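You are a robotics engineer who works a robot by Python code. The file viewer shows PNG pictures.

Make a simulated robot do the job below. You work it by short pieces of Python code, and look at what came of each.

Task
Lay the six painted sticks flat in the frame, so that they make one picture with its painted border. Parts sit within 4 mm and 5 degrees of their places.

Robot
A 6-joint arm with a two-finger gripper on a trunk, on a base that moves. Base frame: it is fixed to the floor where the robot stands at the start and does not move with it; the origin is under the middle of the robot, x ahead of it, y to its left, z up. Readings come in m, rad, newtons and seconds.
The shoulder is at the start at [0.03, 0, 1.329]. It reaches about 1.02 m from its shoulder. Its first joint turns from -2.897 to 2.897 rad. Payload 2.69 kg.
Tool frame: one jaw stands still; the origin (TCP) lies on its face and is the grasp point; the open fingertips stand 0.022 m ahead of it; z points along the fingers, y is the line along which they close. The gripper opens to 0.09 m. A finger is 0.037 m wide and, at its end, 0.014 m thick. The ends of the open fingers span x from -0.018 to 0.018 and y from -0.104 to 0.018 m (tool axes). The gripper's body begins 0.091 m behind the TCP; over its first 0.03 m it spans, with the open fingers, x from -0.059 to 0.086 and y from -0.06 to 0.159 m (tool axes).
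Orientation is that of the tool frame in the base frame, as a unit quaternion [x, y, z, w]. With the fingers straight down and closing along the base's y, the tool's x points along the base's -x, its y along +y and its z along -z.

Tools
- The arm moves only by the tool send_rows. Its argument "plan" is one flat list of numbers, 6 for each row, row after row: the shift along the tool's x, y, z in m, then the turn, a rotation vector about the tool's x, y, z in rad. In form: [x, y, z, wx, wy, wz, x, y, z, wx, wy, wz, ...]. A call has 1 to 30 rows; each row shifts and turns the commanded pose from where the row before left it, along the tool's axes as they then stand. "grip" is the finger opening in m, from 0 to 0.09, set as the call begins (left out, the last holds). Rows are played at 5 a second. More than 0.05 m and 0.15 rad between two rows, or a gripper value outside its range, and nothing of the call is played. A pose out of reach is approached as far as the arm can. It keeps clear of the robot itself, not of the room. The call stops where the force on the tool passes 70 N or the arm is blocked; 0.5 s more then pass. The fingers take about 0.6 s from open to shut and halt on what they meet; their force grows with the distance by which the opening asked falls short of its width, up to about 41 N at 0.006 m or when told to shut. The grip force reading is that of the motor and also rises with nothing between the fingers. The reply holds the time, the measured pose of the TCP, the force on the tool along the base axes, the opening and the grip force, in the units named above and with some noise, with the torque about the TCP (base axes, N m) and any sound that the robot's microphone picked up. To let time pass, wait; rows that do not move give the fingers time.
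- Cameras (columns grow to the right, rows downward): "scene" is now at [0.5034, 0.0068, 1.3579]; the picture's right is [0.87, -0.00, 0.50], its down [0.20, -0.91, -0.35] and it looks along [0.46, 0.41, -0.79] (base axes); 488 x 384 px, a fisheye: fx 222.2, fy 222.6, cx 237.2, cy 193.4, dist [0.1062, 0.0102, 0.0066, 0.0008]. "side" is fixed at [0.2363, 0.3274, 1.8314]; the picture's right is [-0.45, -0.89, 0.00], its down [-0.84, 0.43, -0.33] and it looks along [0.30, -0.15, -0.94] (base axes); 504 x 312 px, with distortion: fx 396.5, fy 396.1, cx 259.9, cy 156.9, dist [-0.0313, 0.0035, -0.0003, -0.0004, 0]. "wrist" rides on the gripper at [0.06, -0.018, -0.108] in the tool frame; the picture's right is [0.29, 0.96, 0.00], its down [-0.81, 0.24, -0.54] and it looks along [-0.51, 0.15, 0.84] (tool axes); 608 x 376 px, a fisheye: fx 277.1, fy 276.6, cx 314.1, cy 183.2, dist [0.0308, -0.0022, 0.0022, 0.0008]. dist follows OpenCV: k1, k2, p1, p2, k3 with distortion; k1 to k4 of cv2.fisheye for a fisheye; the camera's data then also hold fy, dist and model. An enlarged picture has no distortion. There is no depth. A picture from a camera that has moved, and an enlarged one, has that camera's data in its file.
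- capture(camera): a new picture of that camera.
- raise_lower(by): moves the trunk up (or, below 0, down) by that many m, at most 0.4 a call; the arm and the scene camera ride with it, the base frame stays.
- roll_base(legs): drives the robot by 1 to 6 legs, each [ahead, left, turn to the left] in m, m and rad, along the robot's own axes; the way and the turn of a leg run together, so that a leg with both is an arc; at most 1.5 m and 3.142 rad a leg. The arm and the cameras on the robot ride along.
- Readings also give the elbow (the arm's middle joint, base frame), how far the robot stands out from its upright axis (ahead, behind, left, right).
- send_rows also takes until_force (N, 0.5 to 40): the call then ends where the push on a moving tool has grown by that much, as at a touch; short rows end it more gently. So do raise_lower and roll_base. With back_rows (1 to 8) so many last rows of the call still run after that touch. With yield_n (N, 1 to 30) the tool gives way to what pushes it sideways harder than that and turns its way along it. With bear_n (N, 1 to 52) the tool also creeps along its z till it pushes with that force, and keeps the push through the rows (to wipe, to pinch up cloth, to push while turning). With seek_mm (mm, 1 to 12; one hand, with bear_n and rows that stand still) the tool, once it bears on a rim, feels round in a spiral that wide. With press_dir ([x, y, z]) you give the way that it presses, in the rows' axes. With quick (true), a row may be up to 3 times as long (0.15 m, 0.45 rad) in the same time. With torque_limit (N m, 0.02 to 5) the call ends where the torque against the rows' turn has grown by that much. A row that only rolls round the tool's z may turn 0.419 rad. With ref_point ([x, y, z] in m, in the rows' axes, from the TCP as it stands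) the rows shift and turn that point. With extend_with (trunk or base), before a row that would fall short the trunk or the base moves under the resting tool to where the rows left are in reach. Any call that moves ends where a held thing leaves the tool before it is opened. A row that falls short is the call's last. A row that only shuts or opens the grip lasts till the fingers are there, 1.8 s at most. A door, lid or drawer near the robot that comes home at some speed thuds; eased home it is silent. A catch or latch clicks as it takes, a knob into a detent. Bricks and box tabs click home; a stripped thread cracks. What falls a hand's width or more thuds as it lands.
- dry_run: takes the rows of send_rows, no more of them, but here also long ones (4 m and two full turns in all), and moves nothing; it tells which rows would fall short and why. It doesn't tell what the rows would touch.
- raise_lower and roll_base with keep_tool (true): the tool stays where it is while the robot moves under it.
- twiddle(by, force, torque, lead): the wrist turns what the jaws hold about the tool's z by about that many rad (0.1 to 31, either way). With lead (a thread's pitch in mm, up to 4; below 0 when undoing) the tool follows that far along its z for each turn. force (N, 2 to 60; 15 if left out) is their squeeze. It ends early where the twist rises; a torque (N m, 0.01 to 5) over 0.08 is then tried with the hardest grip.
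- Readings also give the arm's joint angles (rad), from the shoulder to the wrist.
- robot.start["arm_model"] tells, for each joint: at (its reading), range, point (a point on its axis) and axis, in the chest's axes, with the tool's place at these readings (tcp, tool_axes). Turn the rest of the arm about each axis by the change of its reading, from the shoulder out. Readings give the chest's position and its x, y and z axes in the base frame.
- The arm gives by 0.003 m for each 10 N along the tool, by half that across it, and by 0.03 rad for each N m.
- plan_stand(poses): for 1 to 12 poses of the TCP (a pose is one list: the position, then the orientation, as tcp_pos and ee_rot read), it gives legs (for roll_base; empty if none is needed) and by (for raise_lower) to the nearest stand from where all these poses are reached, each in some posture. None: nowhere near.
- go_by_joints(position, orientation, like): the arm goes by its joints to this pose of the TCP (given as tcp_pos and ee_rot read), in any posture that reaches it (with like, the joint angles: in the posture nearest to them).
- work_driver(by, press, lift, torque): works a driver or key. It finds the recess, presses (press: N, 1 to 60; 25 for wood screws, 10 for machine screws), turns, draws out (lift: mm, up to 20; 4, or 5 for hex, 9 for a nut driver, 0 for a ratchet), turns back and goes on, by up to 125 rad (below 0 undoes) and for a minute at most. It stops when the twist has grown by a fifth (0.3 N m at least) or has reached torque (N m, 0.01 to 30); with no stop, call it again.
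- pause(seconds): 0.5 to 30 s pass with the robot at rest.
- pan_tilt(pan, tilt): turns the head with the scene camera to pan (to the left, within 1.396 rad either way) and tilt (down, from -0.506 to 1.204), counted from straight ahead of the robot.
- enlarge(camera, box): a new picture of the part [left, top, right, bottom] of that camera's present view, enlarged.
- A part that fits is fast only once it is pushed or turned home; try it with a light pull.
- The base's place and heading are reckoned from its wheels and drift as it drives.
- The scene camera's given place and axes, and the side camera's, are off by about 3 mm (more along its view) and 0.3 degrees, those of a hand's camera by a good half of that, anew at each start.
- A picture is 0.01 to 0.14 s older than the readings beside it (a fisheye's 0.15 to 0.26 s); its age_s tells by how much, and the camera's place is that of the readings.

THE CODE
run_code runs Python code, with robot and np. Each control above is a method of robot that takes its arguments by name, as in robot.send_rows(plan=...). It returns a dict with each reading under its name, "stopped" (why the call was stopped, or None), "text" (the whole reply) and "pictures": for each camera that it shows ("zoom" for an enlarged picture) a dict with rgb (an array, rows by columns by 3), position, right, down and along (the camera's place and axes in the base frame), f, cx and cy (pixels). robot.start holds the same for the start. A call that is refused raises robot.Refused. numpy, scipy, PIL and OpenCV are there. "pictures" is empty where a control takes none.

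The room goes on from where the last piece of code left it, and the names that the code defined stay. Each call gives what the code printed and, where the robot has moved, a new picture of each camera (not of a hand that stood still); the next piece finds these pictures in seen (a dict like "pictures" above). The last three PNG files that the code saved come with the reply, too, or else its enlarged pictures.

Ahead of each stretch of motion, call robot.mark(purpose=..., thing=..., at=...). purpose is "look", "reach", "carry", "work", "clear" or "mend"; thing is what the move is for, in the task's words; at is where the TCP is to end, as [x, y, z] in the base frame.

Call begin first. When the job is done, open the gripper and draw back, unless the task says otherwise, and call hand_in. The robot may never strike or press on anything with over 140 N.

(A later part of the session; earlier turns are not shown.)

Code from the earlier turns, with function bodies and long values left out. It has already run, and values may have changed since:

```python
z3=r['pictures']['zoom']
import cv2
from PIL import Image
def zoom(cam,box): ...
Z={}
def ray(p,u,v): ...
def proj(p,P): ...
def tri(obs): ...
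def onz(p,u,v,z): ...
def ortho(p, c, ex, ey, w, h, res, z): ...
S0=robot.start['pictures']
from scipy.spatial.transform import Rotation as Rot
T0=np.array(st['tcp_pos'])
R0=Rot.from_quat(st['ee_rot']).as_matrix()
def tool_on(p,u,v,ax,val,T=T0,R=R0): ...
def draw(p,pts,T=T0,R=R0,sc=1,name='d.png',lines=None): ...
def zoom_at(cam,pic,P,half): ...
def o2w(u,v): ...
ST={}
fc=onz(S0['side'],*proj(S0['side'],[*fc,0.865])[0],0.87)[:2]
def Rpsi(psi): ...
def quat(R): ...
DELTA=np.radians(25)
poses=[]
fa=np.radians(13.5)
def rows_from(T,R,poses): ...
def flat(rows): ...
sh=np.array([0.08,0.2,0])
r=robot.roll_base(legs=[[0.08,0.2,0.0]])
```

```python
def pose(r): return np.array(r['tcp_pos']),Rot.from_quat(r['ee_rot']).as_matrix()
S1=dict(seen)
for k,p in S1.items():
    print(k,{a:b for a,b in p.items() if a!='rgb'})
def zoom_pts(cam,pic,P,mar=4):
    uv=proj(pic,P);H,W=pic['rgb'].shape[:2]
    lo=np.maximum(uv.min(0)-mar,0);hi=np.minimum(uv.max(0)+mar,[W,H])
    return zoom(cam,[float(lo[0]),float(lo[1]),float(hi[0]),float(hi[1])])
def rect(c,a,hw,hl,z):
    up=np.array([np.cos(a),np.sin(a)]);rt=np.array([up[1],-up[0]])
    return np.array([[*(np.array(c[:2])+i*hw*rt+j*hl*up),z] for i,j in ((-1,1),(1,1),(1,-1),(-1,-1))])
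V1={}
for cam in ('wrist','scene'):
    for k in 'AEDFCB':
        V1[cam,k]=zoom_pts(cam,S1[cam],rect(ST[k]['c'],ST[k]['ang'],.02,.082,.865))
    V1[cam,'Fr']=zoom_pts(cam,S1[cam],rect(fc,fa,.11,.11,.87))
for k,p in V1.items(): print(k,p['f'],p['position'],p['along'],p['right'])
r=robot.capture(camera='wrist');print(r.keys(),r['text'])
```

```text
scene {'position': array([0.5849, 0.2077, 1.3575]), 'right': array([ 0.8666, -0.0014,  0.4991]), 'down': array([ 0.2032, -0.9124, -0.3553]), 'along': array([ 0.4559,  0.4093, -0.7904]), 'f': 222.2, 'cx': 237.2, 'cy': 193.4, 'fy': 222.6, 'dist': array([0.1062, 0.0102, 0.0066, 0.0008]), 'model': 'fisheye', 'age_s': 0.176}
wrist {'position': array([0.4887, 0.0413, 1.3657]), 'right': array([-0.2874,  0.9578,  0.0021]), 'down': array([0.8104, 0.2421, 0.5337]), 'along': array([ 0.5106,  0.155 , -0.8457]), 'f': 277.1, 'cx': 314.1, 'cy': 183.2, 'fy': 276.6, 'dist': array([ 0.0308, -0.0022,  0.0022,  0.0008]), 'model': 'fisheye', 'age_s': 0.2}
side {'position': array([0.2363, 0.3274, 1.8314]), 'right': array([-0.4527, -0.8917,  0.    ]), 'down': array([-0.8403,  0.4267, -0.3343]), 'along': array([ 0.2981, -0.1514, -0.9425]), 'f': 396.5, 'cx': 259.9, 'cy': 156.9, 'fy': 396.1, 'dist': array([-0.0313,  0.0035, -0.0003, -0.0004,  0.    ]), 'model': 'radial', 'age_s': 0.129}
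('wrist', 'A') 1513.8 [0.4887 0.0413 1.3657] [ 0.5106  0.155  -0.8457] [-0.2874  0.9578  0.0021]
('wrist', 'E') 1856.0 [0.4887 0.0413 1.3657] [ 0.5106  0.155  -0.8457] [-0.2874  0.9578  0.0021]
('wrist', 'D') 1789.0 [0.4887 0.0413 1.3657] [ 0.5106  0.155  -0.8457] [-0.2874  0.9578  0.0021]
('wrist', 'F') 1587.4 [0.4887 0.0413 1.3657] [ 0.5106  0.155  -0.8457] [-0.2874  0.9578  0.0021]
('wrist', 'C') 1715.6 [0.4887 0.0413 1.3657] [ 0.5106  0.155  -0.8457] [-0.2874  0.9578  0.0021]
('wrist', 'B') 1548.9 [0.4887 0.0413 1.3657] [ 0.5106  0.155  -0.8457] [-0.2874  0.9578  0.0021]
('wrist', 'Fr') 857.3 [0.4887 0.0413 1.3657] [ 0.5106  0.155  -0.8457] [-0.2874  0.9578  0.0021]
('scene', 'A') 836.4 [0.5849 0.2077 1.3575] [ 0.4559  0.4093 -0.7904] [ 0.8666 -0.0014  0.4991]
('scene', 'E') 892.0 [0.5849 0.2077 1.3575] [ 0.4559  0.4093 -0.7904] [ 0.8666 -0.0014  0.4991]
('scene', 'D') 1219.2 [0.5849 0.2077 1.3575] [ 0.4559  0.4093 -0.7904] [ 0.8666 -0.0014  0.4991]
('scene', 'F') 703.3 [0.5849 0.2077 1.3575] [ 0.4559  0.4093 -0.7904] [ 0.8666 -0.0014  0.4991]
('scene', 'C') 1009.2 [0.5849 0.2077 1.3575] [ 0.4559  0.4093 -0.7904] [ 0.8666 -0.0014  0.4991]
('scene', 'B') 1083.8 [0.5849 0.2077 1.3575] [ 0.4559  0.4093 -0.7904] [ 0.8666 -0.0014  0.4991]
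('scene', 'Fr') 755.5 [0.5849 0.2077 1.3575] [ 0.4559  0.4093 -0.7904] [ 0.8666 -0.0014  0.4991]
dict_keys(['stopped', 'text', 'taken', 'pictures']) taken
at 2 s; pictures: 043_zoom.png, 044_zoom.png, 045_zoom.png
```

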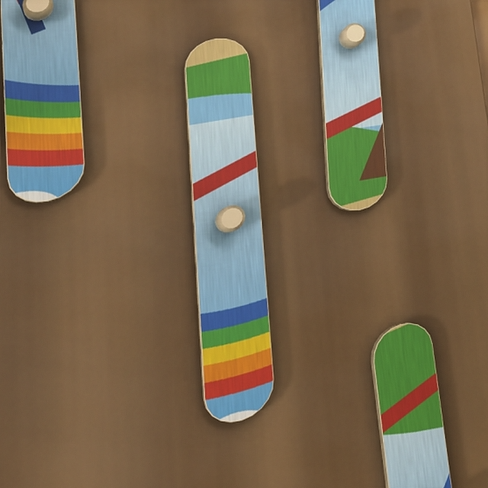

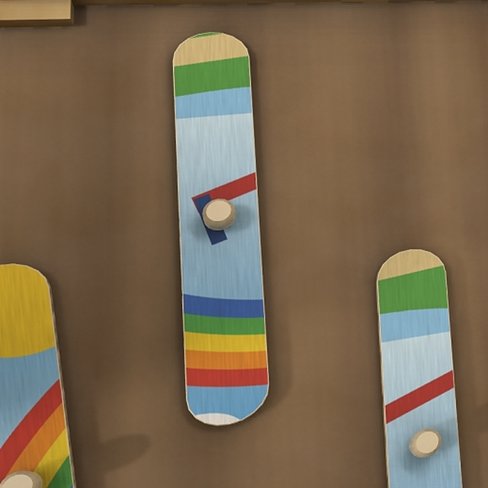

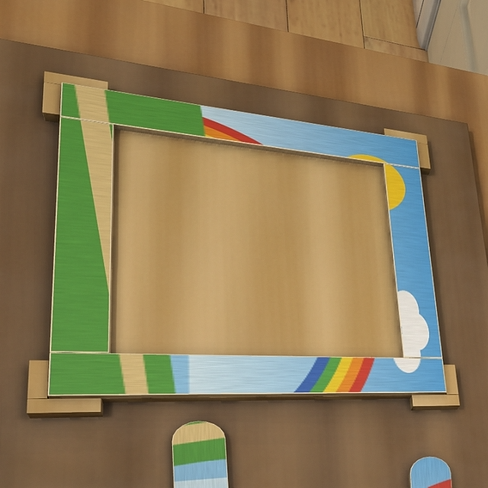

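```python
p=r['pictures']['wrist'];print(p['position'],p['along'],p['right'])
for i in range(3):
    p=robot.capture(camera='wrist')['pictures']['wrist'];print(p['position'],p['along'],p['right'])
r=robot.pause(seconds=0.5);print(r['text']);last=r
for i in range(2):
    p=robot.capture(camera='wrist')['pictures']['wrist'];print(p['position'],p['along'],p['right'])
print(repr(r['tcp_pos']),repr(r['ee_rot']),[float(x) for x in p['position']])
```

```text
[0.4887 0.0413 1.3657] [ 0.5106  0.155  -0.8457] [-0.2874  0.9578  0.0021]
[0.4887 0.0413 1.3657] [ 0.5106  0.155  -0.8457] [-0.2874  0.9578  0.0021]
[0.4887 0.0413 1.3657] [ 0.5106  0.155  -0.8457] [-0.2874  0.9578  0.0021]
[0.4887 0.0413 1.3657] [ 0.5106  0.155  -0.8457] [-0.2874  0.9578  0.0021]
clock: 2.5
tcp_pos: [0.5485, 0.0582, 1.2566]
ee_rot: [0.001, 1.0, 0.002, 0.0]
ft_force: [-0.5, -0.4, -0.2]
mean force: [0.4, 0.25, 0.37]
torque: [-0.06, -0.02, 0.01]
finger_gap: 0.0901
finger_force: 0.0
joint angles: [0.316, 0.271, 0.0, 2.005, 0.0, 0.864, -0.316]
elbow: [0.2501, 0.1541, 1.7098]
trunk travel left (down, up): [-0.398, 0.142]
robot x, y, heading: [0.0841, 0.2018, -0.005]
stands out: [0.544, 0.27, 0.27, 0.27]
chest position: [0.0837, 0.199, 1.3289]
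chest axes: [[1.0, -0.0011, -0.0024], [0.0011, 1.0, 0.0006], [0.0024, -0.0006, 1.0]]
head pan, tilt: [-0.525, -0.422]
[0.4883 0.0384 1.3658] [ 0.5116  0.1557 -0.845 ] [-0.2871  0.9579  0.0026]
[0.4883 0.0384 1.3658] [ 0.5116  0.1557 -0.845 ] [-0.2871  0.9579  0.0026]
[0.5485, 0.0582, 1.2566] [0.001, 1.0, 0.002, 0.0] [0.4883, 0.0384, 1.3658]
at 3 s; pictures: scene, wrist, side
```

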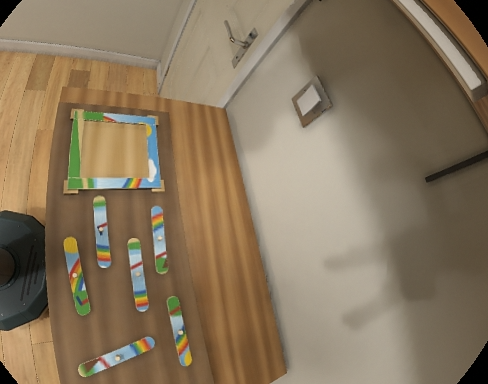

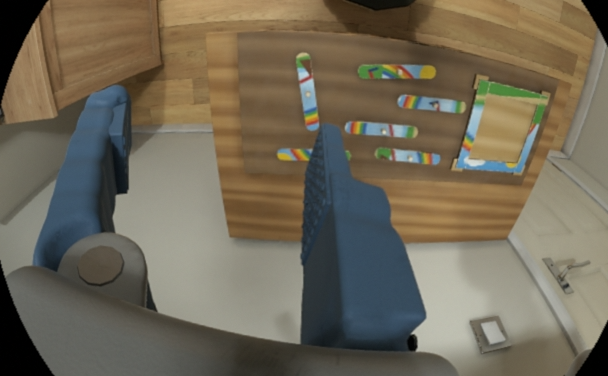

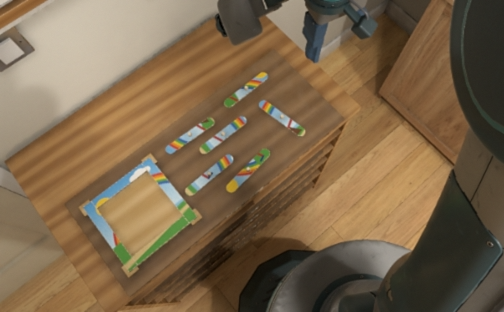

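```python
from scipy.spatial.transform import Slerp
def psi_of(R): return np.arctan2(-R[0,1],R[1,1])
def bez(P,t):
    P=[np.array(p,float) for p in P]
    while len(P)>1: P=[a*(1-t)+b*t for a,b in zip(P[:-1],P[1:])]
    return P[0]
def prof(n,ramp=0.3):
    t=(np.arange(n)+.5)/n
    v=np.sin(np.pi/2*np.minimum(1,np.minimum(t,1-t)/ramp))**1.5
    return np.cumsum(v)/v.sum()
def plan_path(T,R,ctrl,R2,vmax=0.04,wmax=0.135,nmin=3,rot=(0,1)):
    # bezier through control points, yaw goes the way that the wrist allows (unwrapped psi)
    P=[T]+list(ctrl)
    ts=np.linspace(0,1,400);pts=np.array([bez(P,t) for t in ts])
    L=np.r_[0,np.cumsum(np.linalg.norm(np.diff(pts,axis=0),axis=1))]
    p1,p2=psi_of(R),psi_of(R2)
    E1=Rot.from_matrix(R@Rpsi(p1).T).as_rotvec();E2=Rot.from_matrix(R2@Rpsi(p2).T).as_rotvec()
    for n in range(nmin,61):
        ps=[]
        for s in prof(n):
            t=np.interp(s*L[-1],L,ts) if L[-1]>1e-9 else s
            q=np.clip((s-rot[0])/(rot[1]-rot[0]),0,1)
            ps.append((bez(P,t),Rot.from_rotvec(E1+(E2-E1)*q).as_matrix()@Rpsi(p1+(p2-p1)*q)))
        rows=rows_from(T,R,ps)
        if np.linalg.norm(rows[:,:3],axis=1).max()<=vmax and np.linalg.norm(rows[:,3:],axis=1).max()<=wmax: break
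    return rows,ps
def brief(r):
    print('t',r['clock'],'stop',r['stopped'],'tcp',r['tcp_pos'],'psi %.2f'%np.degrees(psi_of(pose(r)[1])),'F',r['ft_force'],r.get('mean force'),'gap',r['finger_gap'],r['finger_force'],'j',r['joint angles'])
KX=0.004   # knob's place across the finger
T,R=pose(last)
psi=ST['A']['ang']+np.radians(0.7)-np.pi/2+DELTA;R2=Rpsi(psi)
tg=np.array([0.521,0.2145,0.94])-R2@np.array([KX,-0.008,0])
rows,ps=plan_path(T,R,[tg+[0,0,0.12],tg],R2,vmax=0.04)
print(len(rows),robot.dry_run(plan=flat(rows))['text'])
robot.mark(purpose='reach',thing='painted stick with the sun',at=tg.tolist())
last=robot.send_rows(plan=flat(rows),grip=0.022);brief(last)
```

```text
13 every row is in reach
t 6.2 stop None tcp [0.5154, 0.2224, 0.9412] psi 45.03 F [0.1, -0.1, -0.2] None gap 0.022 0.0 j [-0.058, 0.897, 0.0, 2.185, -0.084, 0.061, -0.646]
at 6 s; pictures: scene, wrist, side
```

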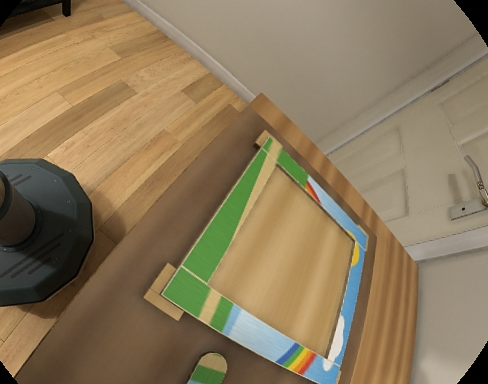

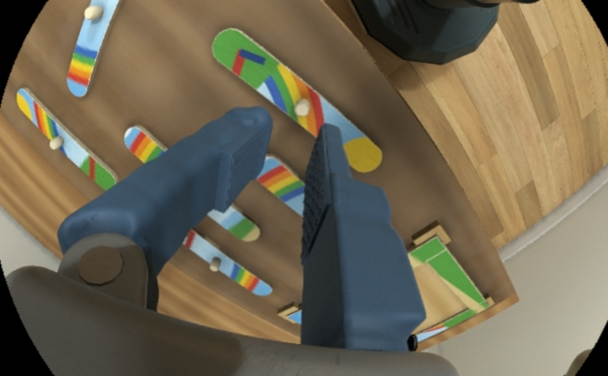

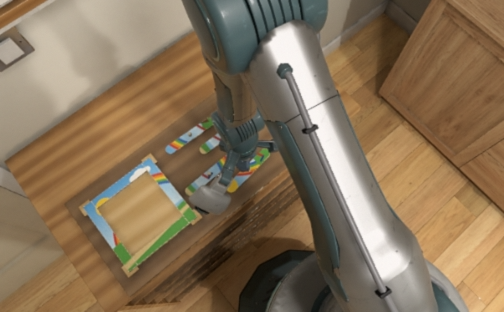

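```python
last=robot.pause(seconds=0.5);brief(last)
def cap(c): return robot.capture(camera=c)['pictures'][c]
S2={c:cap(c) for c in ('wrist','scene')}
T2,R2m=pose(last)
for c in S2:
    p=S2[c];print(c,R2m.T@(p['position']-T2),R2m.T@p['right'],R2m.T@p['down'],R2m.T@p['along'])
V2={}
for k in 'EDF': V2['wrist',k]=zoom_pts('wrist',S2['wrist'],rect(ST[k]['c'],ST[k]['ang'],.02,.082,.865))
V2['scene','Fr']=zoom_pts('scene',S2['scene'],rect(fc,fa,.11,.11,.87))
V2['wrist','A']=zoom('wrist',[205,15,390,200])
V2['wrist','g']=zoom('wrist',[205,85,355,235])
```

```text
t 6.7 stop None tcp [0.5155, 0.2224, 0.9411] psi 45.03 F [-0.2, -0.2, 0.0] [-0.18, 0.24, 0.0] gap 0.022 0.1 j [-0.058, 0.897, 0.0, 2.185, -0.084, 0.061, -0.646]
wrist [ 0.06   -0.0182 -0.1071] [0.2888 0.9574 0.0002] [-0.8069  0.2436 -0.5382] [-0.5154  0.1554  0.8427]
scene [-0.0362  0.1493 -0.0999] [-0.8643 -0.     -0.503 ] [-0.2058 -0.9125  0.3537] [-0.4589  0.4092  0.7886]
at 7 s; pictures: scene, wrist, side, 063_zoom.png, 064_zoom.png, 065_zoom.png
```

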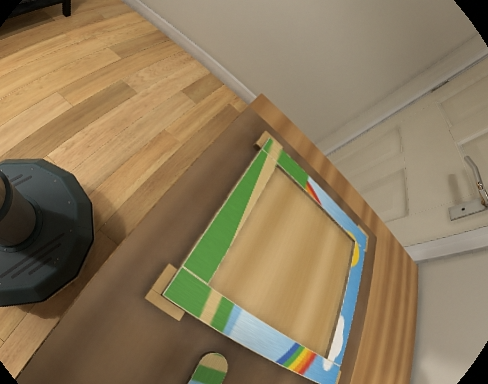

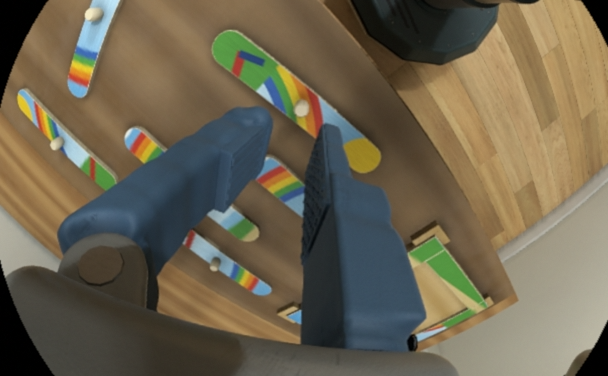

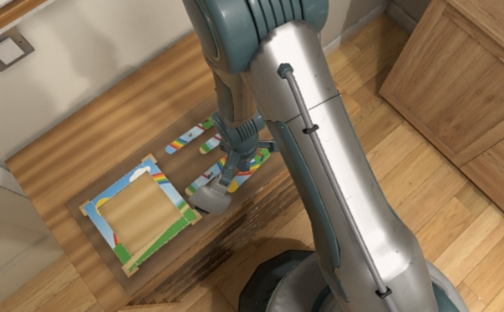

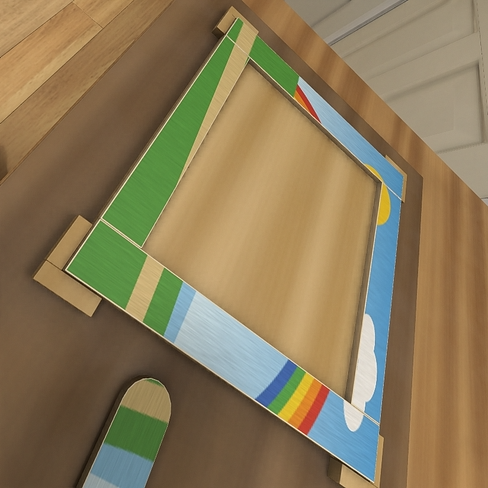

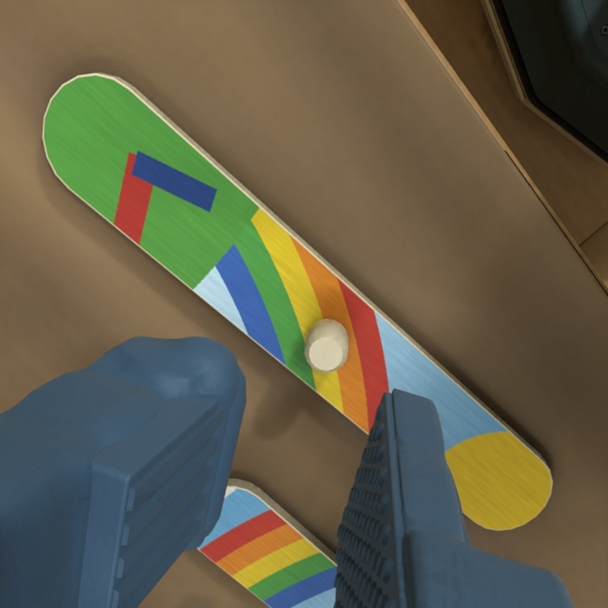

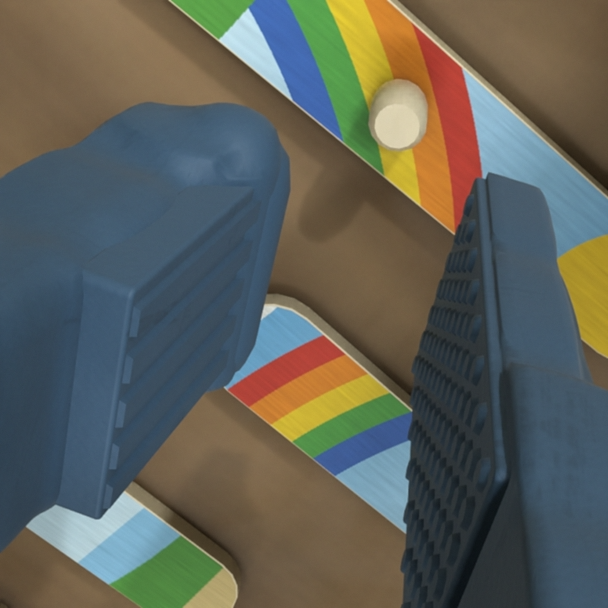

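```python
CW=np.array([0.06,-0.018,-0.108]);
al=np.array([-0.5145,0.1544,0.8435]);al/=np.linalg.norm(al);rt_=np.array([0.018,0.06,0])/np.hypot(.018,.06)
MW=np.stack([rt_,np.cross(al,rt_),al],1)
def camR(p): return np.stack([p['right'],p['down'],p['along']],1)
def toolpose(p):
    U,_,Vt=np.linalg.svd(camR(p)@MW.T);R=U@Vt
    return p['position']-R@CW,R
def intool(p):
    q=dict(p);q['position']=CW;q['right'],q['down'],q['along']=MW.T;return q
def sym(p,a,b):
    q=intool(p);o,d1=ray(q,*a);_,d2=ray(q,*b)
    n1=np.hypot(*d1[1:]);n2=np.hypot(*d2[1:])
    rho=-2*o[0]/(d1[0]/n1+d2[0]/n2)
    return o+d1/n1*rho,o+d2/n2*rho
g=V2['wrist','g']
print('fixed back',sym(Z['g2'],(226,306),(146,501)))
print('fixed tip',sym(Z['g2'],(201,61),(150,210)))
print('mov pad back',sym(g,(132,290),(102,517)), sym(g,(84,272),(60,505)))
print('mov pad front',sym(g,(253,188),(217,390)))
print('open pad back',sym(Z['g3'],(437,281),(452,392)))
I=np.eye(3);O=np.zeros(3)
for uv in [(290,170),(283,145),(262,115),(225,102),(150,102),(250,352),(228,385)]:
    print(uv,[tool_on(intool(g),*uv,0,x,O,I) for x in (0.018,0.013,-0.014)])
print(toolpose(S2['wrist'])[0],T2,Rot.from_matrix(toolpose(S2['wrist'])[1]@R2m.T).as_rotvec())
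print(toolpose(S0['wrist'])[0],T0,Rot.from_matrix(toolpose(S0['wrist'])[1]@R0.T).as_rotvec())
```

```text
fixed back (array([ 0.0145,  0.0007, -0.0425]), array([-0.0145,  0.0007, -0.0425]))
fixed tip (array([ 0.0147, -0.0002,  0.0232]), array([-0.0147, -0.0005,  0.0233]))
mov pad back (array([ 0.0132, -0.0328, -0.0261]), array([-0.0132, -0.0324, -0.026 ])) (array([ 0.0135, -0.0372, -0.0255]), array([-0.0135, -0.0368, -0.0254]))
mov pad front (array([ 0.0137, -0.0266,  0.002 ]), array([-0.0137, -0.0259,  0.0021]))
open pad back (array([ 0.0129, -0.0731, -0.031 ]), array([-0.0129, -0.0733, -0.0311]))
(290, 170) [array([ 0.018 , -0.023 , -0.0006]), array([ 0.013 , -0.0236,  0.0121]), array([-0.014 , -0.0268,  0.0812])]
(283, 145) [array([ 0.018 , -0.0247,  0.0061]), array([ 0.013 , -0.0255,  0.0197]), array([-0.014 , -0.0298,  0.0931])]
(262, 115) [array([ 0.018 , -0.0283,  0.0139]), array([ 0.013 , -0.0295,  0.0284]), array([-0.014 , -0.0361,  0.1068])]
(225, 102) [array([ 0.018 , -0.0329,  0.0147]), array([ 0.013 , -0.0346,  0.0293]), array([-0.014 , -0.0442,  0.1082])]
(150, 102) [array([ 0.018 , -0.04  ,  0.0076]), array([ 0.013 , -0.0427,  0.0214]), array([-0.014 , -0.0568,  0.0958])]
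(250, 352) [array([ 0.018 , -0.0211, -0.0391]), array([ 0.013 , -0.0215, -0.0309]), array([-0.014 , -0.0235,  0.0133])]
(228, 385) [array([ 0.018 , -0.0219, -0.0443]), array([ 0.013 , -0.0223, -0.0367]), array([-0.014 , -0.0248,  0.0042])]
[0.5156 0.2224 0.9402] [0.5155 0.2224 0.9411] [ 0.001  -0.0008  0.0016]
[ 0.4673 -0.1422  1.257 ] [ 0.4677 -0.1416  1.2568] [-0.0027  0.0008  0.0009]
at 7 s; pictures: none, as the robot has not moved
```

```python
from scipy.optimize import least_squares
from scipy.ndimage import map_coordinates,gaussian_filter1d
wv=np.array([0.70,0.575,0.42]);wv/=np.linalg.norm(wv)
e1=np.cross(wv,[0,0,1]);e1/=np.linalg.norm(e1);e2=np.cross(wv,e1)
DIM=dict(w=0.0245,l=0.1495,iw=0.1535,il=0.1535,ow=0.2015,ol=0.2015)
def stick_outline(step=0.002):
    r=DIM['w']/2;h=DIM['l']/2-r;P=[];N=[]
    for v in np.arange(-h,h,step):
        for s in(-1,1):P.append((s*r,v));N.append((s,0))
    for a in np.linspace(0,np.pi,31):
        for s in(-1,1):P.append((r*np.cos(a),s*(h+r*np.sin(a))));N.append((np.cos(a),s*np.sin(a)))
    return np.array(P),np.array(N,float)
def frame_outline(step=0.003):
    P=[];N=[]
    for (a,b,sg) in ((DIM['iw']/2,DIM['il']/2,-1),(DIM['ow']/2,DIM['ol']/2,1)):
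        for s in(-1,1):
            for v in np.arange(-b+.004,b-.003,step):P.append((s*a,v));N.append((s*sg,0))
            for u in np.arange(-a+.004,a-.003,step):P.append((u,s*b));N.append((0,s*sg))
    return np.array(P),np.array(N,float)
def axes(a): return np.array([[np.sin(a),np.cos(a),0],[-np.cos(a),np.sin(a),0],[0,0,1]])  # columns: right, sky, up
def fmask(p):
    im=cv2.GaussianBlur(p['rgb'],(0,0),1).astype(int);R_,G_,B_=im[...,0],im[...,1],im[...,2]
    m=((B_>R_+8)&(B_<150)&(G_>R_)&(B_>=G_)&(R_<105))|(im.max(2)<45)
    m=cv2.morphologyEx(m.astype(np.uint8),cv2.MORPH_OPEN,np.ones((5,5),np.uint8))
    return cv2.dilate(m,np.ones((5,5),np.uint8))
def edges(p,kind,c,M,rng=0.003,thr=18,sel=None):
    P,N=stick_outline() if kind=='s' else frame_outline()
    if sel is not None:
        k=sel(P);P,N=P[k],N[k]
    ts=np.linspace(-rng,rng,61)
    Q=P[:,None]+N[:,None]*ts[None,:,None]
    W=c+Q@M[:,:2].T
    front=((W[:,30]-p['position'])@p['along'])>0.01
    uv=proj(p,W.reshape(-1,3)).reshape(len(P),-1,2)
    im=p['rgb'].astype(float);H,Wd=im.shape[:2]
    co=[uv[...,1],uv[...,0]]
    s=np.stack([map_coordinates(im@e,co,order=1,mode='nearest') for e in(e1,e2)],-1)
    if '_m' not in p: p['_m']=fmask(p)
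    m=map_coordinates(p['_m'],co,order=0,mode='nearest')
    out=[]
    for i in range(len(P)):
        if not front[i] or uv[i].min()<1 or uv[i,:,0].max()>Wd-2 or uv[i,:,1].max()>H-2 or m[i].any():continue
        px=np.linalg.norm(uv[i,-1]-uv[i,0])/60
        gg=np.linalg.norm(gaussian_filter1d(s[i],max(1,0.8/px),axis=0,order=1,mode='nearest'),axis=1)
        j=gg.argmax()
        if j<3 or j>57: continue
        d=int(min(max(3,2.5/px),25));a=s[i,max(0,j-d)];b=s[i,min(60,j+d)]
        if np.linalg.norm(a-b)<thr or np.linalg.norm(b)>0.6*np.linalg.norm(a):continue
        o=0.5*(gg[j-1]-gg[j+1])/(gg[j-1]-2*gg[j]+gg[j+1]-1e-12)
        out.append(uv[i,j]+o*(uv[i,j+1]-uv[i,j]))
    return np.array(out).reshape(-1,2)
def camdirs(p,uv):
    if len(uv)==0: return np.zeros((0,3))
    if 'model' in p:
        K=np.array([[p['f'],0,p['cx']],[0,p['fy'],p['cy']],[0,0,1.]])
        f=cv2.fisheye.undistortPoints if p['model']=='fisheye' else cv2.undistortPoints
        xy=f(np.array(uv,float)[:,None],K,np.array(p['dist'],float))[:,0]
    else: xy=(uv-[p['cx'],p['cy']])/p['f']
    return np.c_[xy,np.ones(len(xy))]
def back(o,Rc,d,c,M):
    o=M.T@(o-c);D=d@(M.T@Rc).T
    return (o+D*(-o[2]/D[:,2])[:,None])[:,:2]
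def sd(kind,q,D=None):
    D=D or DIM
    if kind=='s':
        r=D['w']/2;h=D['l']/2-r
        return np.hypot(q[:,0],np.maximum(np.abs(q[:,1])-h,0))-r
    a=np.abs(q);di=np.maximum(a[:,0]-D['iw']/2,a[:,1]-D['il']/2);do=np.maximum(a[:,0]-D['ow']/2,a[:,1]-D['ol']/2)
    return np.where(np.abs(di)<np.abs(do),-di,do)
def fit1(p,kind,x0,freez=False,rngs=(0.009,0.005,0.0025,0.002),sel=None):
    x=np.array(x0,float)  # x,y,z,ang
    idx=[0,1,2,3] if freez else [0,1,3]
    for rng in rngs:
        uv=edges(p,kind,x[:3],axes(x[3]),rng,sel=sel);d=camdirs(p,uv)
        if len(uv)<12:return x,uv,np.nan
        def f(v):
            y=x.copy();y[idx]=v
            return np.r_[sd(kind,back(p['position'],camR(p),d,y[:3],axes(y[3])))*1000,(y-x0)*[20,20,20,1]]
        s=least_squares(f,x[idx],loss='cauchy',f_scale=rng*1000/6,x_scale=0.001);x[idx]=s.x
    e=s.fun[:-4];k=np.abs(e)<0.9
    return x,uv[k],np.sqrt(np.mean(e[k]**2))
OBS=[]
views=[('v1',c,k,p) for (c,k),p in V1.items()]+[('v2',c,k,p) for (c,k),p in V2.items() if k!='g']+[('sd','side',k,Z['side'+k]) for k in list('AEDFCB')+['Fr']]
views+=[('v0','scene','Fr',z3)]+[('v0','scene',k,Z['c1']) for k in 'ABCD']+[('v0','scene',k,Z['c2']) for k in 'EF']+[('v0','wrist',k,Z['w1']) for k in list('ABCDF')+['Fr']]
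for v,c,k,p in views:
    x0=[*fc,0.868,fa] if k=='Fr' else [*ST[k]['c'],0.864,ST[k]['ang']]
    if c=='scene': x0=np.array(x0)+[-.009,0.003,0,0]
    if c=='wrist': x0=np.array(x0)+[-.003,0.0,0,0]
    x,uv,e=fit1(p,'f' if k=='Fr' else 's',x0,freez=True)
    print(v,c,k,x[:3],'%.2f'%np.degrees(x[3]),len(uv),'%.2f'%e)
    OBS.append(dict(v=v,c=c,k=k,p=p,uv=uv,x=x))
```

```text
v1 wrist A [0.5178 0.2123 0.8625] 110.66 182 0.15
v1 wrist E [0.7299 0.1153 0.8607] -75.39 105 0.24
v1 wrist D [0.6722 0.306  0.8628] 101.60 168 0.18
v1 wrist F [0.6084 0.0674 0.865 ] 24.04 173 0.19
v1 wrist C [0.6346 0.2275 0.8642] -76.24 162 0.17
v1 wrist B [0.5505 0.3047 0.8645] -74.68 174 0.19
v1 wrist Fr [0.5391 0.5003 0.8657] 13.70 412 0.42
v1 scene A [0.5157 0.2134 0.8706] 110.63 166 0.21
v1 scene E [0.7276 0.1172 0.8701] -75.39 174 0.24
v1 scene D [0.6701 0.3078 0.873 ] 101.68 162 0.19
v1 scene F [0.6073 0.0701 0.8736] 24.24 156 0.21
v1 scene C [0.6323 0.2303 0.8781] -76.09 153 0.19
v1 scene B [0.5488 0.3066 0.8733] -74.56 158 0.17
v1 scene Fr [0.5265 0.3377 1.3575] -20.81 0 nan
v2 wrist E [0.7309 0.1135 0.8627] -75.41 156 0.33
v2 wrist D [0.6717 0.3028 0.8646] 101.58 125 0.22
v2 wrist F [0.6085 0.0672 0.865 ] 23.98 120 0.17
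v2 scene Fr [0.5369 0.4962 0.8772] 13.95 380 0.44
v2 wrist A [0.5191 0.2107 0.8625] 110.66 157 0.16
sd side A [0.5231 0.2149 0.8669] 110.51 185 0.26
sd side E [0.7339 0.1173 0.8685] -75.78 179 0.29
sd side D [0.6762 0.3092 0.8722] 101.40 162 0.28
sd side F [0.6119 0.0714 0.8725] 23.81 167 0.26
sd side C [0.6344 0.2328 0.882 ] -76.45 162 0.26
sd side B [0.5538 0.3088 0.8748] -74.97 165 0.24
sd side Fr [0.5439 0.5009 0.8776] 13.57 400 0.46
v0 scene Fr [0.5353 0.5009 0.8784] 13.90 391 0.43
v0 scene A [0.5151 0.2148 0.8714] 110.74 187 0.26
v0 scene B [0.5476 0.3069 0.8746] -74.66 165 0.21
v0 scene C [0.6311 0.2296 0.876 ] -76.19 161 0.22
v0 scene D [0.6683 0.3072 0.8753] 101.46 165 0.25
v0 scene E [0.7266 0.1184 0.8716] -75.52 185 0.29
v0 scene F [0.6049 0.0695 0.8773] 24.09 152 0.25
v0 wrist A [0.5189 0.2123 0.8599] 110.67 175 0.39
v0 wrist B [0.5503 0.3012 0.8657] -74.74 179 0.32
v0 wrist C [0.6341 0.2246 0.8653] -76.23 180 0.30
v0 wrist D [0.6717 0.3031 0.864 ] 101.35 173 0.30
v0 wrist F [0.6065 0.0638 0.8684] 23.94 171 0.31
v0 wrist Fr [0.5406 0.4992 0.8657] 13.52 407 0.39
at 7 s; pictures: none, as the robot has not moved
```

```python
for o in OBS:
    if o['v']=='v1' and o['c']=='scene' and o['k']=='Fr':
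        o['x'],o['uv'],e=fit1(o['p'],'f',[0.536,0.5,0.877,np.radians(13.9)],freez=True,rngs=(.005,.003,.002));print(o['x'],len(o['uv']),e)
class PV:
    def __init__(s): s.x=[];s.sig=[];s.i={}
    def add(s,n,v,sig):
        if n in s.i:return
        v=np.atleast_1d(v);s.i[n]=slice(len(s.x),len(s.x)+len(v));s.x+=list(v);s.sig+=list(np.broadcast_to(sig,v.shape))
def BA(OBS,verbose=True):
    pv=PV()
    pv.add('zs',0.865,0.02);pv.add('zf',0.868,0.02);pv.add('zin',0.868,0.02)
    pv.add('dim',[DIM[k] for k in('w','l','iw','il','ow','ol')],0.004)
    for c,a,b in(('wrist',.001,.002),('scene',.003,.004),('side',.005,.005)):
        pv.add('m'+c,np.zeros(6),[a]*3+[b]*3);pv.add('b'+c,0.,0.5)
    for o in OBS:
        pv.add('o'+o['k'],o['x'][[0,1,3]],[.05,.05,.2])
        s=[0.003,0.003,0.001,0.002,0.002,0.005] if o['v']=='v0' else [0.001]*3+[0.002]*3 if o['v']=='v1' else [0.0003]*3+[0.0007]*3
        pv.add('v'+o['v'],np.zeros(6),s)
        o['d']=camdirs(o['p'],o['uv'][::2])
    x0=np.array(pv.x);sig=np.array(pv.sig)
    def res(u,parts=False):
        x=x0+u*sig;g=lambda n:x[pv.i[n]];D=dict(zip(('w','l','iw','il','ow','ol'),g('dim')));out=[]
        for o in OBS:
            p=o['p'];m=g('m'+o['c']);v=g('v'+o['v']);Rc=camR(p)
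            pos=p['position']+Rc@m[:3]+v[:3];Rc=cv2.Rodrigues(v[3:])[0]@Rc@cv2.Rodrigues(m[3:])[0]
            ob=g('o'+o['k']);fr=o['k']=='Fr';c=np.array([ob[0],ob[1],g('zf' if fr else 'zin' if o['k'].endswith('in') else 'zs')[0]])
            px=abs((c-pos)@Rc[:,2])/p['f']
            out.append((sd('f' if fr else 's',back(pos,Rc,o['d'],c,axes(ob[2])),D)-g('b'+o['c'])[0]*px)/0.0008)
        if parts:return out
        return np.concatenate(out+[u])
    s=least_squares(res,np.zeros(len(x0)),loss='soft_l1',f_scale=1.0,max_nfev=25)
    x=x0+s.x*sig;sdv=np.sqrt(np.diag(np.linalg.inv(s.jac.T@s.jac)))*sig
    out={n:x[i] for n,i in pv.i.items()}
    if verbose:
        for n,i in pv.i.items():print(n,x[i],'+-',sdv[i])
        print([(o['v'],o['c'][:2],o['k'],round(float(np.std(e)*.8),2)) for o,e in zip(OBS,res(s.x,True))])
    return out
B=BA(OBS)
```

```text
[0.5359 0.4996 0.8772 0.2442] 395 0.34440305030085794
zs [0.8645] +- [0.0014]
zf [0.8698] +- [0.0014]
zin [0.868] +- [0.02]
dim [0.0242 0.1491 0.1524 0.1522 0.2003 0.2   ] +- [0.0001 0.0004 0.0005 0.0005 0.0006 0.0006]
mwrist [ 0.0006  0.0006 -0.0005 -0.0024  0.0011  0.0007] +- [0.001  0.001  0.0011 0.001  0.0014 0.0017]
bwrist [0.2232] +- [0.0576]
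mscene [-0.001   0.003   0.008  -0.0053 -0.0008  0.0034] +- [0.0011 0.0011 0.0012 0.0014 0.0012 0.0017]
bscene [0.1396] +- [0.0954]
mside [-0.0043  0.0026  0.007  -0.001   0.0084 -0.005 ] +- [0.0021 0.0021 0.0025 0.0019 0.002  0.0022]
bside [0.198] +- [0.0857]
oA [0.5185 0.2118 1.9301] +- [0.001  0.0011 0.0023]
vv1 [ 0.0011  0.0001 -0.0005 -0.0019  0.0026  0.0005] +- [0.0009 0.0007 0.0008 0.001  0.0012 0.001 ]
oE [ 0.7289  0.1153 -1.3176] +- [0.0013 0.0012 0.0024]
oD [0.6723 0.3058 1.7706] +- [0.0013 0.0013 0.0024]
oF [0.6093 0.0679 0.4209] +- [0.0012 0.0011 0.0024]
oC [ 0.6354  0.2278 -1.3314] +- [0.0012 0.0012 0.0024]
oB [ 0.5512  0.3052 -1.3024] +- [0.0011 0.0012 0.0024]
oFr [0.5394 0.4969 0.2392] +- [0.0013 0.0015 0.0022]
vv2 [-0.0001 -0.      0.0001  0.0004  0.0001 -0.0002] +- [0.0003 0.0003 0.0003 0.0008 0.0007 0.0007]
vsd [ 0.      0.     -0.     -0.0001  0.0001  0.    ] +- [0.0003 0.0003 0.0003 0.0007 0.0007 0.0007]
vv0 [ 0.0005 -0.0006 -0.0008 -0.0003 -0.0006  0.0034] +- [0.0011 0.001  0.0009 0.001  0.0011 0.001 ]
[('v1', 'wr', 'A', 0.38), ('v1', 'wr', 'E', 0.28), ('v1', 'wr', 'D', 0.25), ('v1', 'wr', 'F', 0.31), ('v1', 'wr', 'C', 0.19), ('v1', 'wr', 'B', 0.2), ('v1', 'wr', 'Fr', 0.41), ('v1', 'sc', 'A', 0.36), ('v1', 'sc', 'E', 0.35), ('v1', 'sc', 'D', 0.26), ('v1', 'sc', 'F', 0.2), ('v1', 'sc', 'C', 0.21), ('v1', 'sc', 'B', 0.22), ('v1', 'sc', 'Fr', 0.48), ('v2', 'wr', 'E', 0.28), ('v2', 'wr', 'D', 0.31), ('v2', 'wr', 'F', 0.22), ('v2', 'sc', 'Fr', 0.38), ('v2', 'wr', 'A', 0.2), ('sd', 'si', 'A', 0.19), ('sd', 'si', 'E', 0.28), ('sd', 'si', 'D', 0.35), ('sd', 'si', 'F', 0.31), ('sd', 'si', 'C', 0.2), ('sd', 'si', 'B', 0.26), ('sd', 'si', 'Fr', 0.4), ('v0', 'sc', 'Fr', 0.41), ('v0', 'sc', 'A', 0.26), ('v0', 'sc', 'B', 0.22), ('v0', 'sc', 'C', 0.22), ('v0', 'sc',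 'D', 0.25), ('v0', 'sc', 'E', 0.4), ('v0', 'sc', 'F', 0.39), ('v0', 'wr', 'A', 0.42), ('v0', 'wr', 'B', 0.36), ('v0', 'wr', 'C', 0.27), ('v0', 'wr', 'D', 0.31), ('v0', 'wr', 'F', 0.54), ('v0', 'wr', 'Fr', 0.44)]
at 7 s; pictures: none, as the robot has not moved
```

```python
def corr(p,c,B_=None,v=None):
    B_=B_ or B;m=B_['m'+c];Rc=camR(p);q=dict(p)
    pos=p['position']+Rc@m[:3];Rc=Rc@cv2.Rodrigues(m[3:])[0]
    if v: pos=pos+B_['v'+v][:3];Rc=cv2.Rodrigues(B_['v'+v][3:])[0]@Rc
    q['position']=pos;q['right'],q['down'],q['along']=Rc.T;return q
def oview(p,ob,z,w,h,res,off=(0,0)):
    M=axes(ob[2]);return ortho(p,ob[:2]+M[:2,:2]@np.array(off),M[:2,0],-M[:2,1],w,h,res,z)
ims=[oview(corr(V1['scene',k],'scene',v='v1'),B['o'+k],B['zs'][0],170,820,0.0002) for k in 'AEDFCB']+[oview(corr(V2['wrist','A'],'wrist',v='v2'),B['oA'],B['zs'][0],170,820,0.0002)]
for im in ims: cv2.rectangle(im,(22,34),(147,785),(255,0,255),1)
Image.fromarray(np.hstack(ims)).save('a.png')
im=oview(corr(V1['scene','Fr'],'scene',v='v1'),B['oFr'],B['zf'][0],1100,1100,0.0002);Image.fromarray(im).save('b.png')
im=oview(corr(V2['scene','Fr'],'scene',v='v2'),B['oFr'],B['zf'][0],1100,1100,0.0002);Image.fromarray(im).save('c.png')
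```

```text
at 7 s; pictures: a.png, b.png, c.png
```

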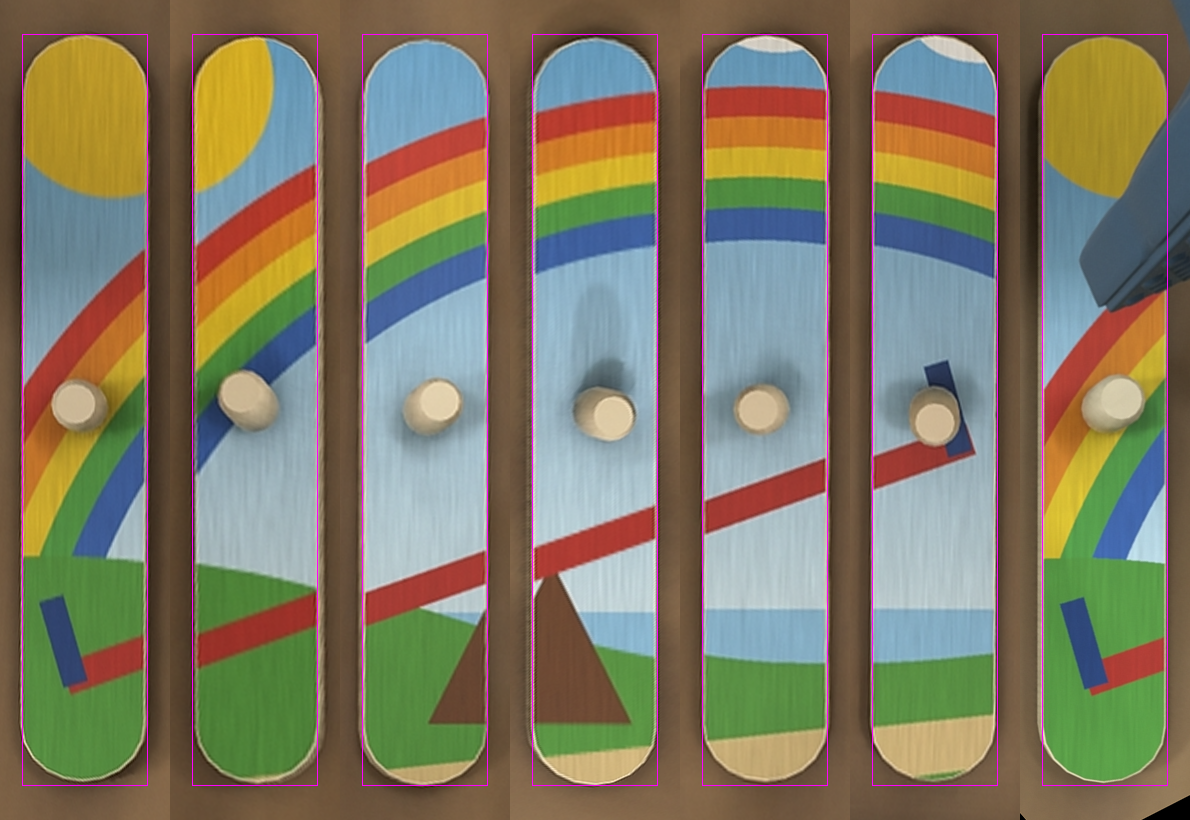

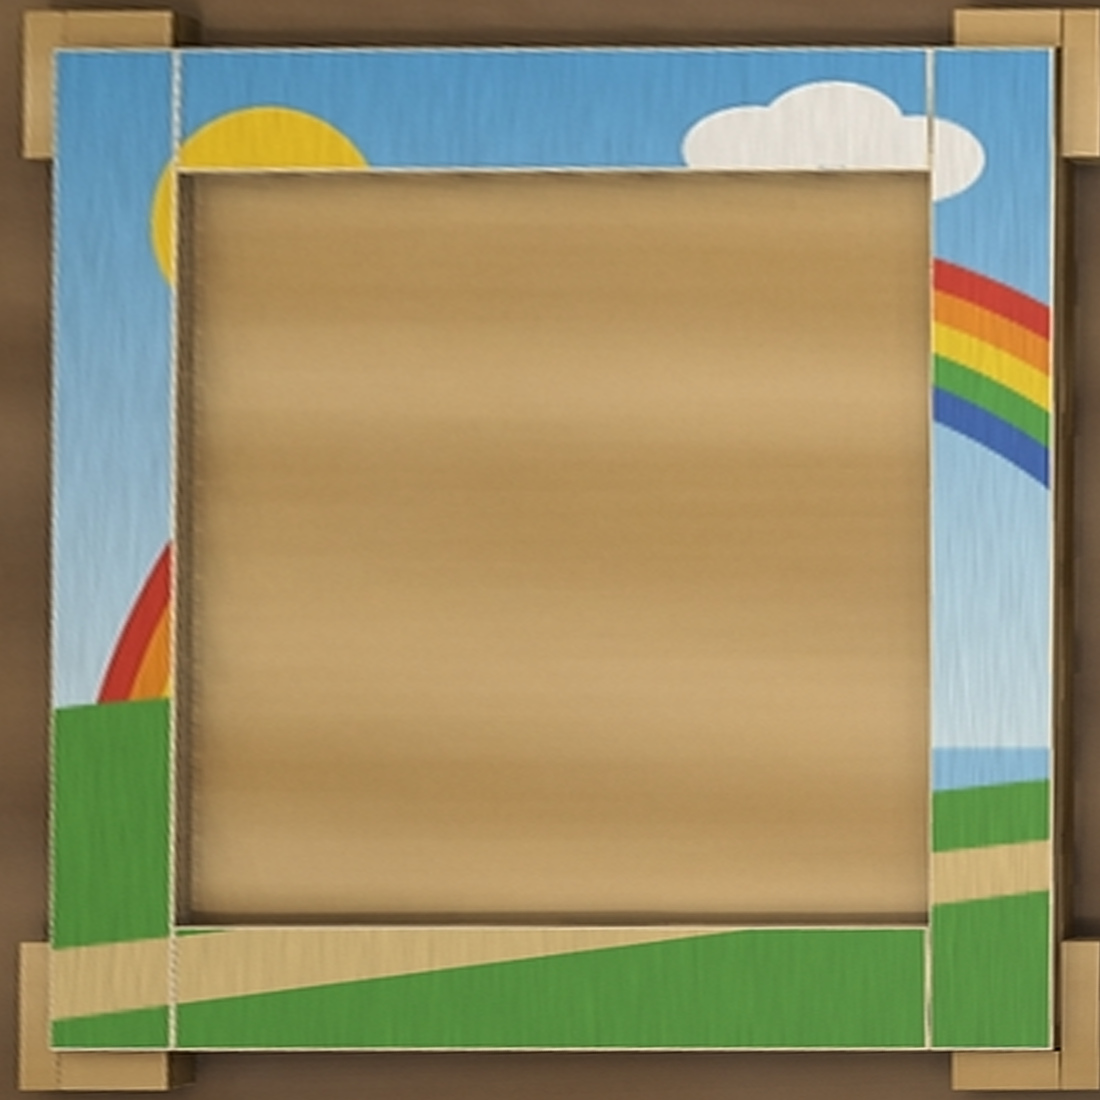

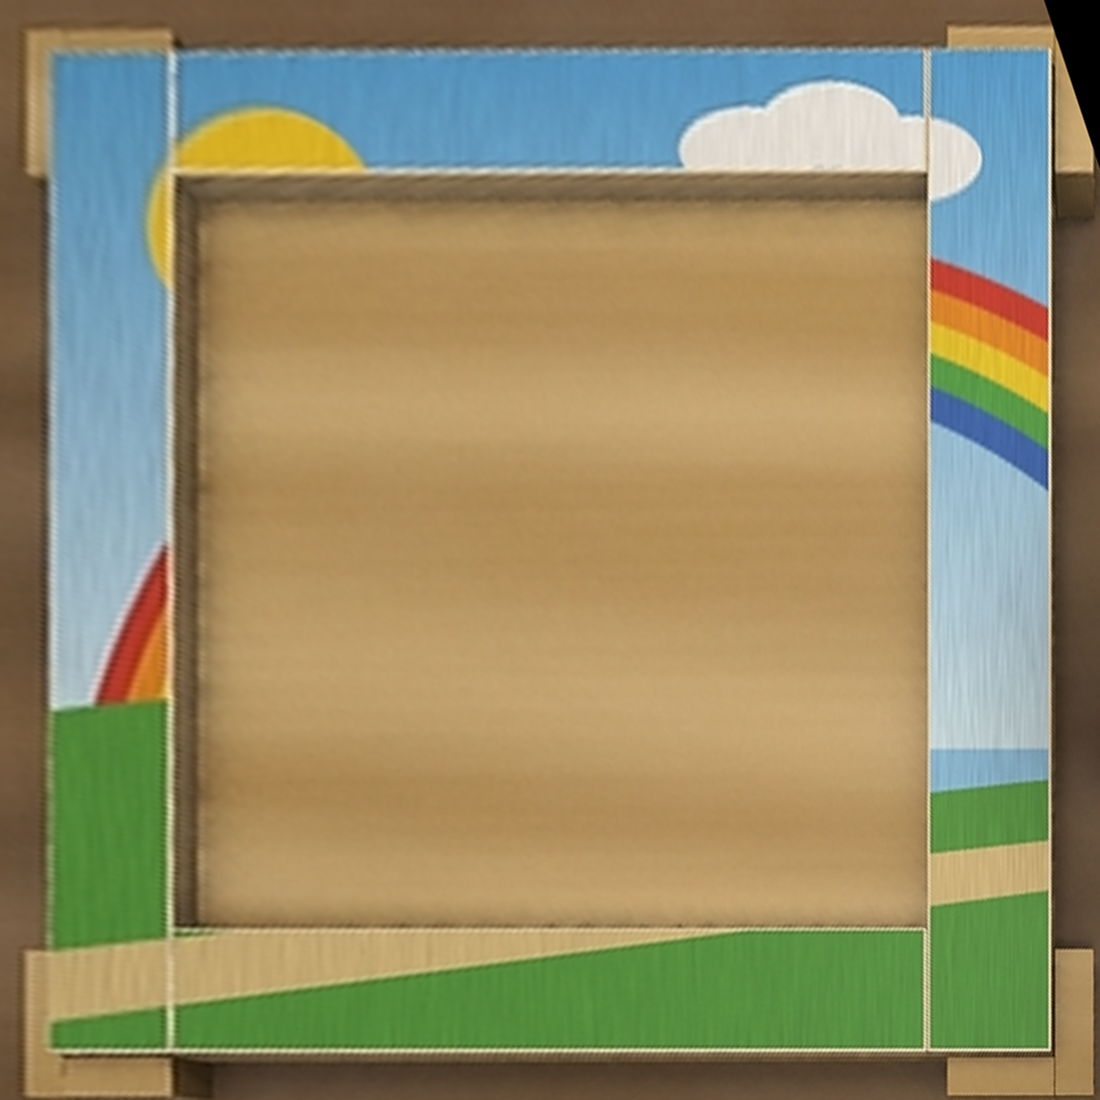

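```python
DIM.update(dict(zip(('w','l','iw','il','ow','ol'),B['dim'])))
robot.mark(purpose='reach',thing='painted stick with the sun',at=last['tcp_pos'])
last=robot.raise_lower(by=-0.13,keep_tool=True);brief(last)
last=robot.pause(seconds=1.0);brief(last)
W=cap('wrist');T,R=toolpose(W);print(T,np.degrees(psi_of(R)),R[:,2])
zA=zoom_pts('wrist',W,rect(B['oA'],B['oA'][2],.018,.08,.8645))
x,uv,e=fit1(corr(zA,'wrist'),'s',[*B['oA'][:2],B['zs'][0],B['oA'][2]],freez=True,rngs=(.004,.002,.0015));print(x,len(uv),e)
OBS.append(dict(v='v3',c='wrist',k='A',p=zA,uv=uv,x=x))
print('knob base in tool',R.T@(x[:3]-T))
```

```text
t 9.2 stop None tcp [0.5148, 0.2234, 0.9415] psi 45.03 F [1.4, 0.9, 0.2] None gap 0.022 0.1 j [-0.059, 0.555, 0.0, 2.264, -0.016, 0.325, -0.712]
t 10.2 stop None tcp [0.516, 0.2223, 0.9398] psi 45.03 F [-0.2, -0.7, -0.4] [-0.08, -0.05, 0.01] gap 0.022 0.1 j [-0.059, 0.557, 0.0, 2.264, -0.016, 0.323, -0.712]
[0.5164 0.2227 0.9417] 45.07683963989679 [-0.0046 -0.0056 -1.    ]
[0.5197 0.2111 0.8653 1.93  ] 166 0.18376070602670266
knob base in tool [ 0.0054 -0.0104  0.0764]
at 10 s; pictures: scene, wrist, side, 070_zoom.png
```

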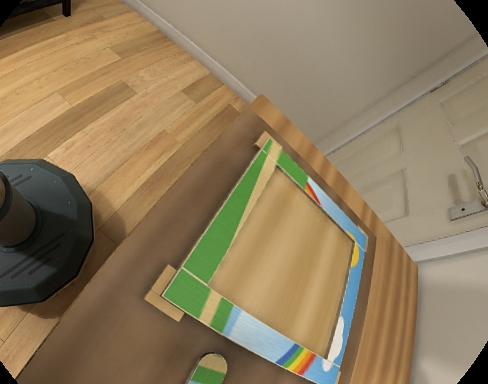

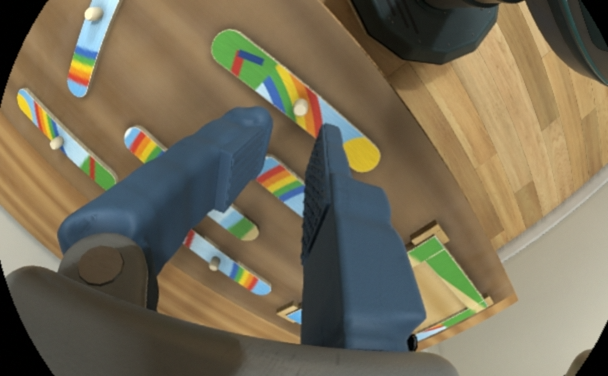

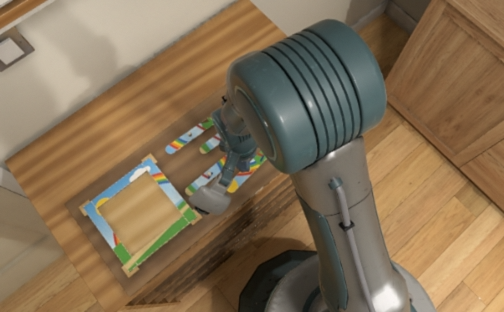

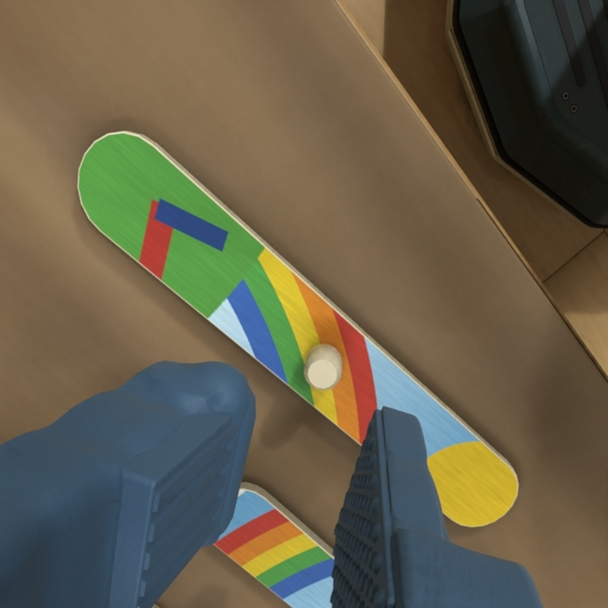

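```python
CMD=dict(T=tg.copy(),R=R2.copy())   # commanded pose, tracked
def go(ctrl,R2=None,grip=None,still=0,extra={},**kw):
    global last
    R2=CMD['R'] if R2 is None else R2
    rows,ps=plan_path(CMD['T'],CMD['R'],ctrl,R2,**kw)
    if still: rows=np.vstack([rows,np.zeros((still,6))])
    assert len(rows)<=30,len(rows)
    a=dict(extra)
    if grip is not None:a['grip']=grip
    last=robot.send_rows(plan=flat(rows),**a);CMD['T'],CMD['R']=ps[-1]
    print(len(rows),'rows; cmd',CMD['T'],end=' ');brief(last)
d=CMD['R']@(np.array([0.0054,-0.0104,0.0764])-[KX,-0.0072,0.0245])
robot.mark(purpose='reach',thing='painted stick with the sun',at=(CMD['T']+d).tolist())
go([CMD['T']+d*[1,1,.4],CMD['T']+d],vmax=0.012,still=2)
W=cap('wrist');T,R=toolpose(W);print(T,np.degrees(psi_of(R)),R[:,2])
zA=zoom_pts('wrist',W,rect(B['oA'],B['oA'][2],.018,.08,.8645))
x,uv,e=fit1(corr(zA,'wrist'),'s',[*B['oA'][:2],B['zs'][0],B['oA'][2]],freez=True,rngs=(.004,.002,.0015));print(x,len(uv),e)
OBS.append(dict(v='v4',c='wrist',k='A',p=zA,uv=uv,x=x))
print('knob base in tool',R.T@(x[:3]-T))
zg=zoom('wrist',[235,95,345,205])
```

```text
8 rows; cmd [0.5194 0.2197 0.8881] t 11.9 stop None tcp [0.5173, 0.2182, 0.8886] psi 45.03 F [0.1, -0.6, -0.7] [-0.1, -0.22, 0.12] gap 0.022 0.1 j [-0.051, 0.693, 0.0, 2.241, -0.028, 0.209, -0.71]
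[0.5174 0.2193 0.8898] 45.08714206522028 [-0.0053 -0.0076 -1.    ]
[0.5186 0.2111 0.8647 1.9294] 118 0.16621364398432822
knob base in tool [ 0.0047 -0.0065  0.0251]
at 12 s; pictures: scene, wrist, side, 074_zoom.png, 075_zoom.png
```

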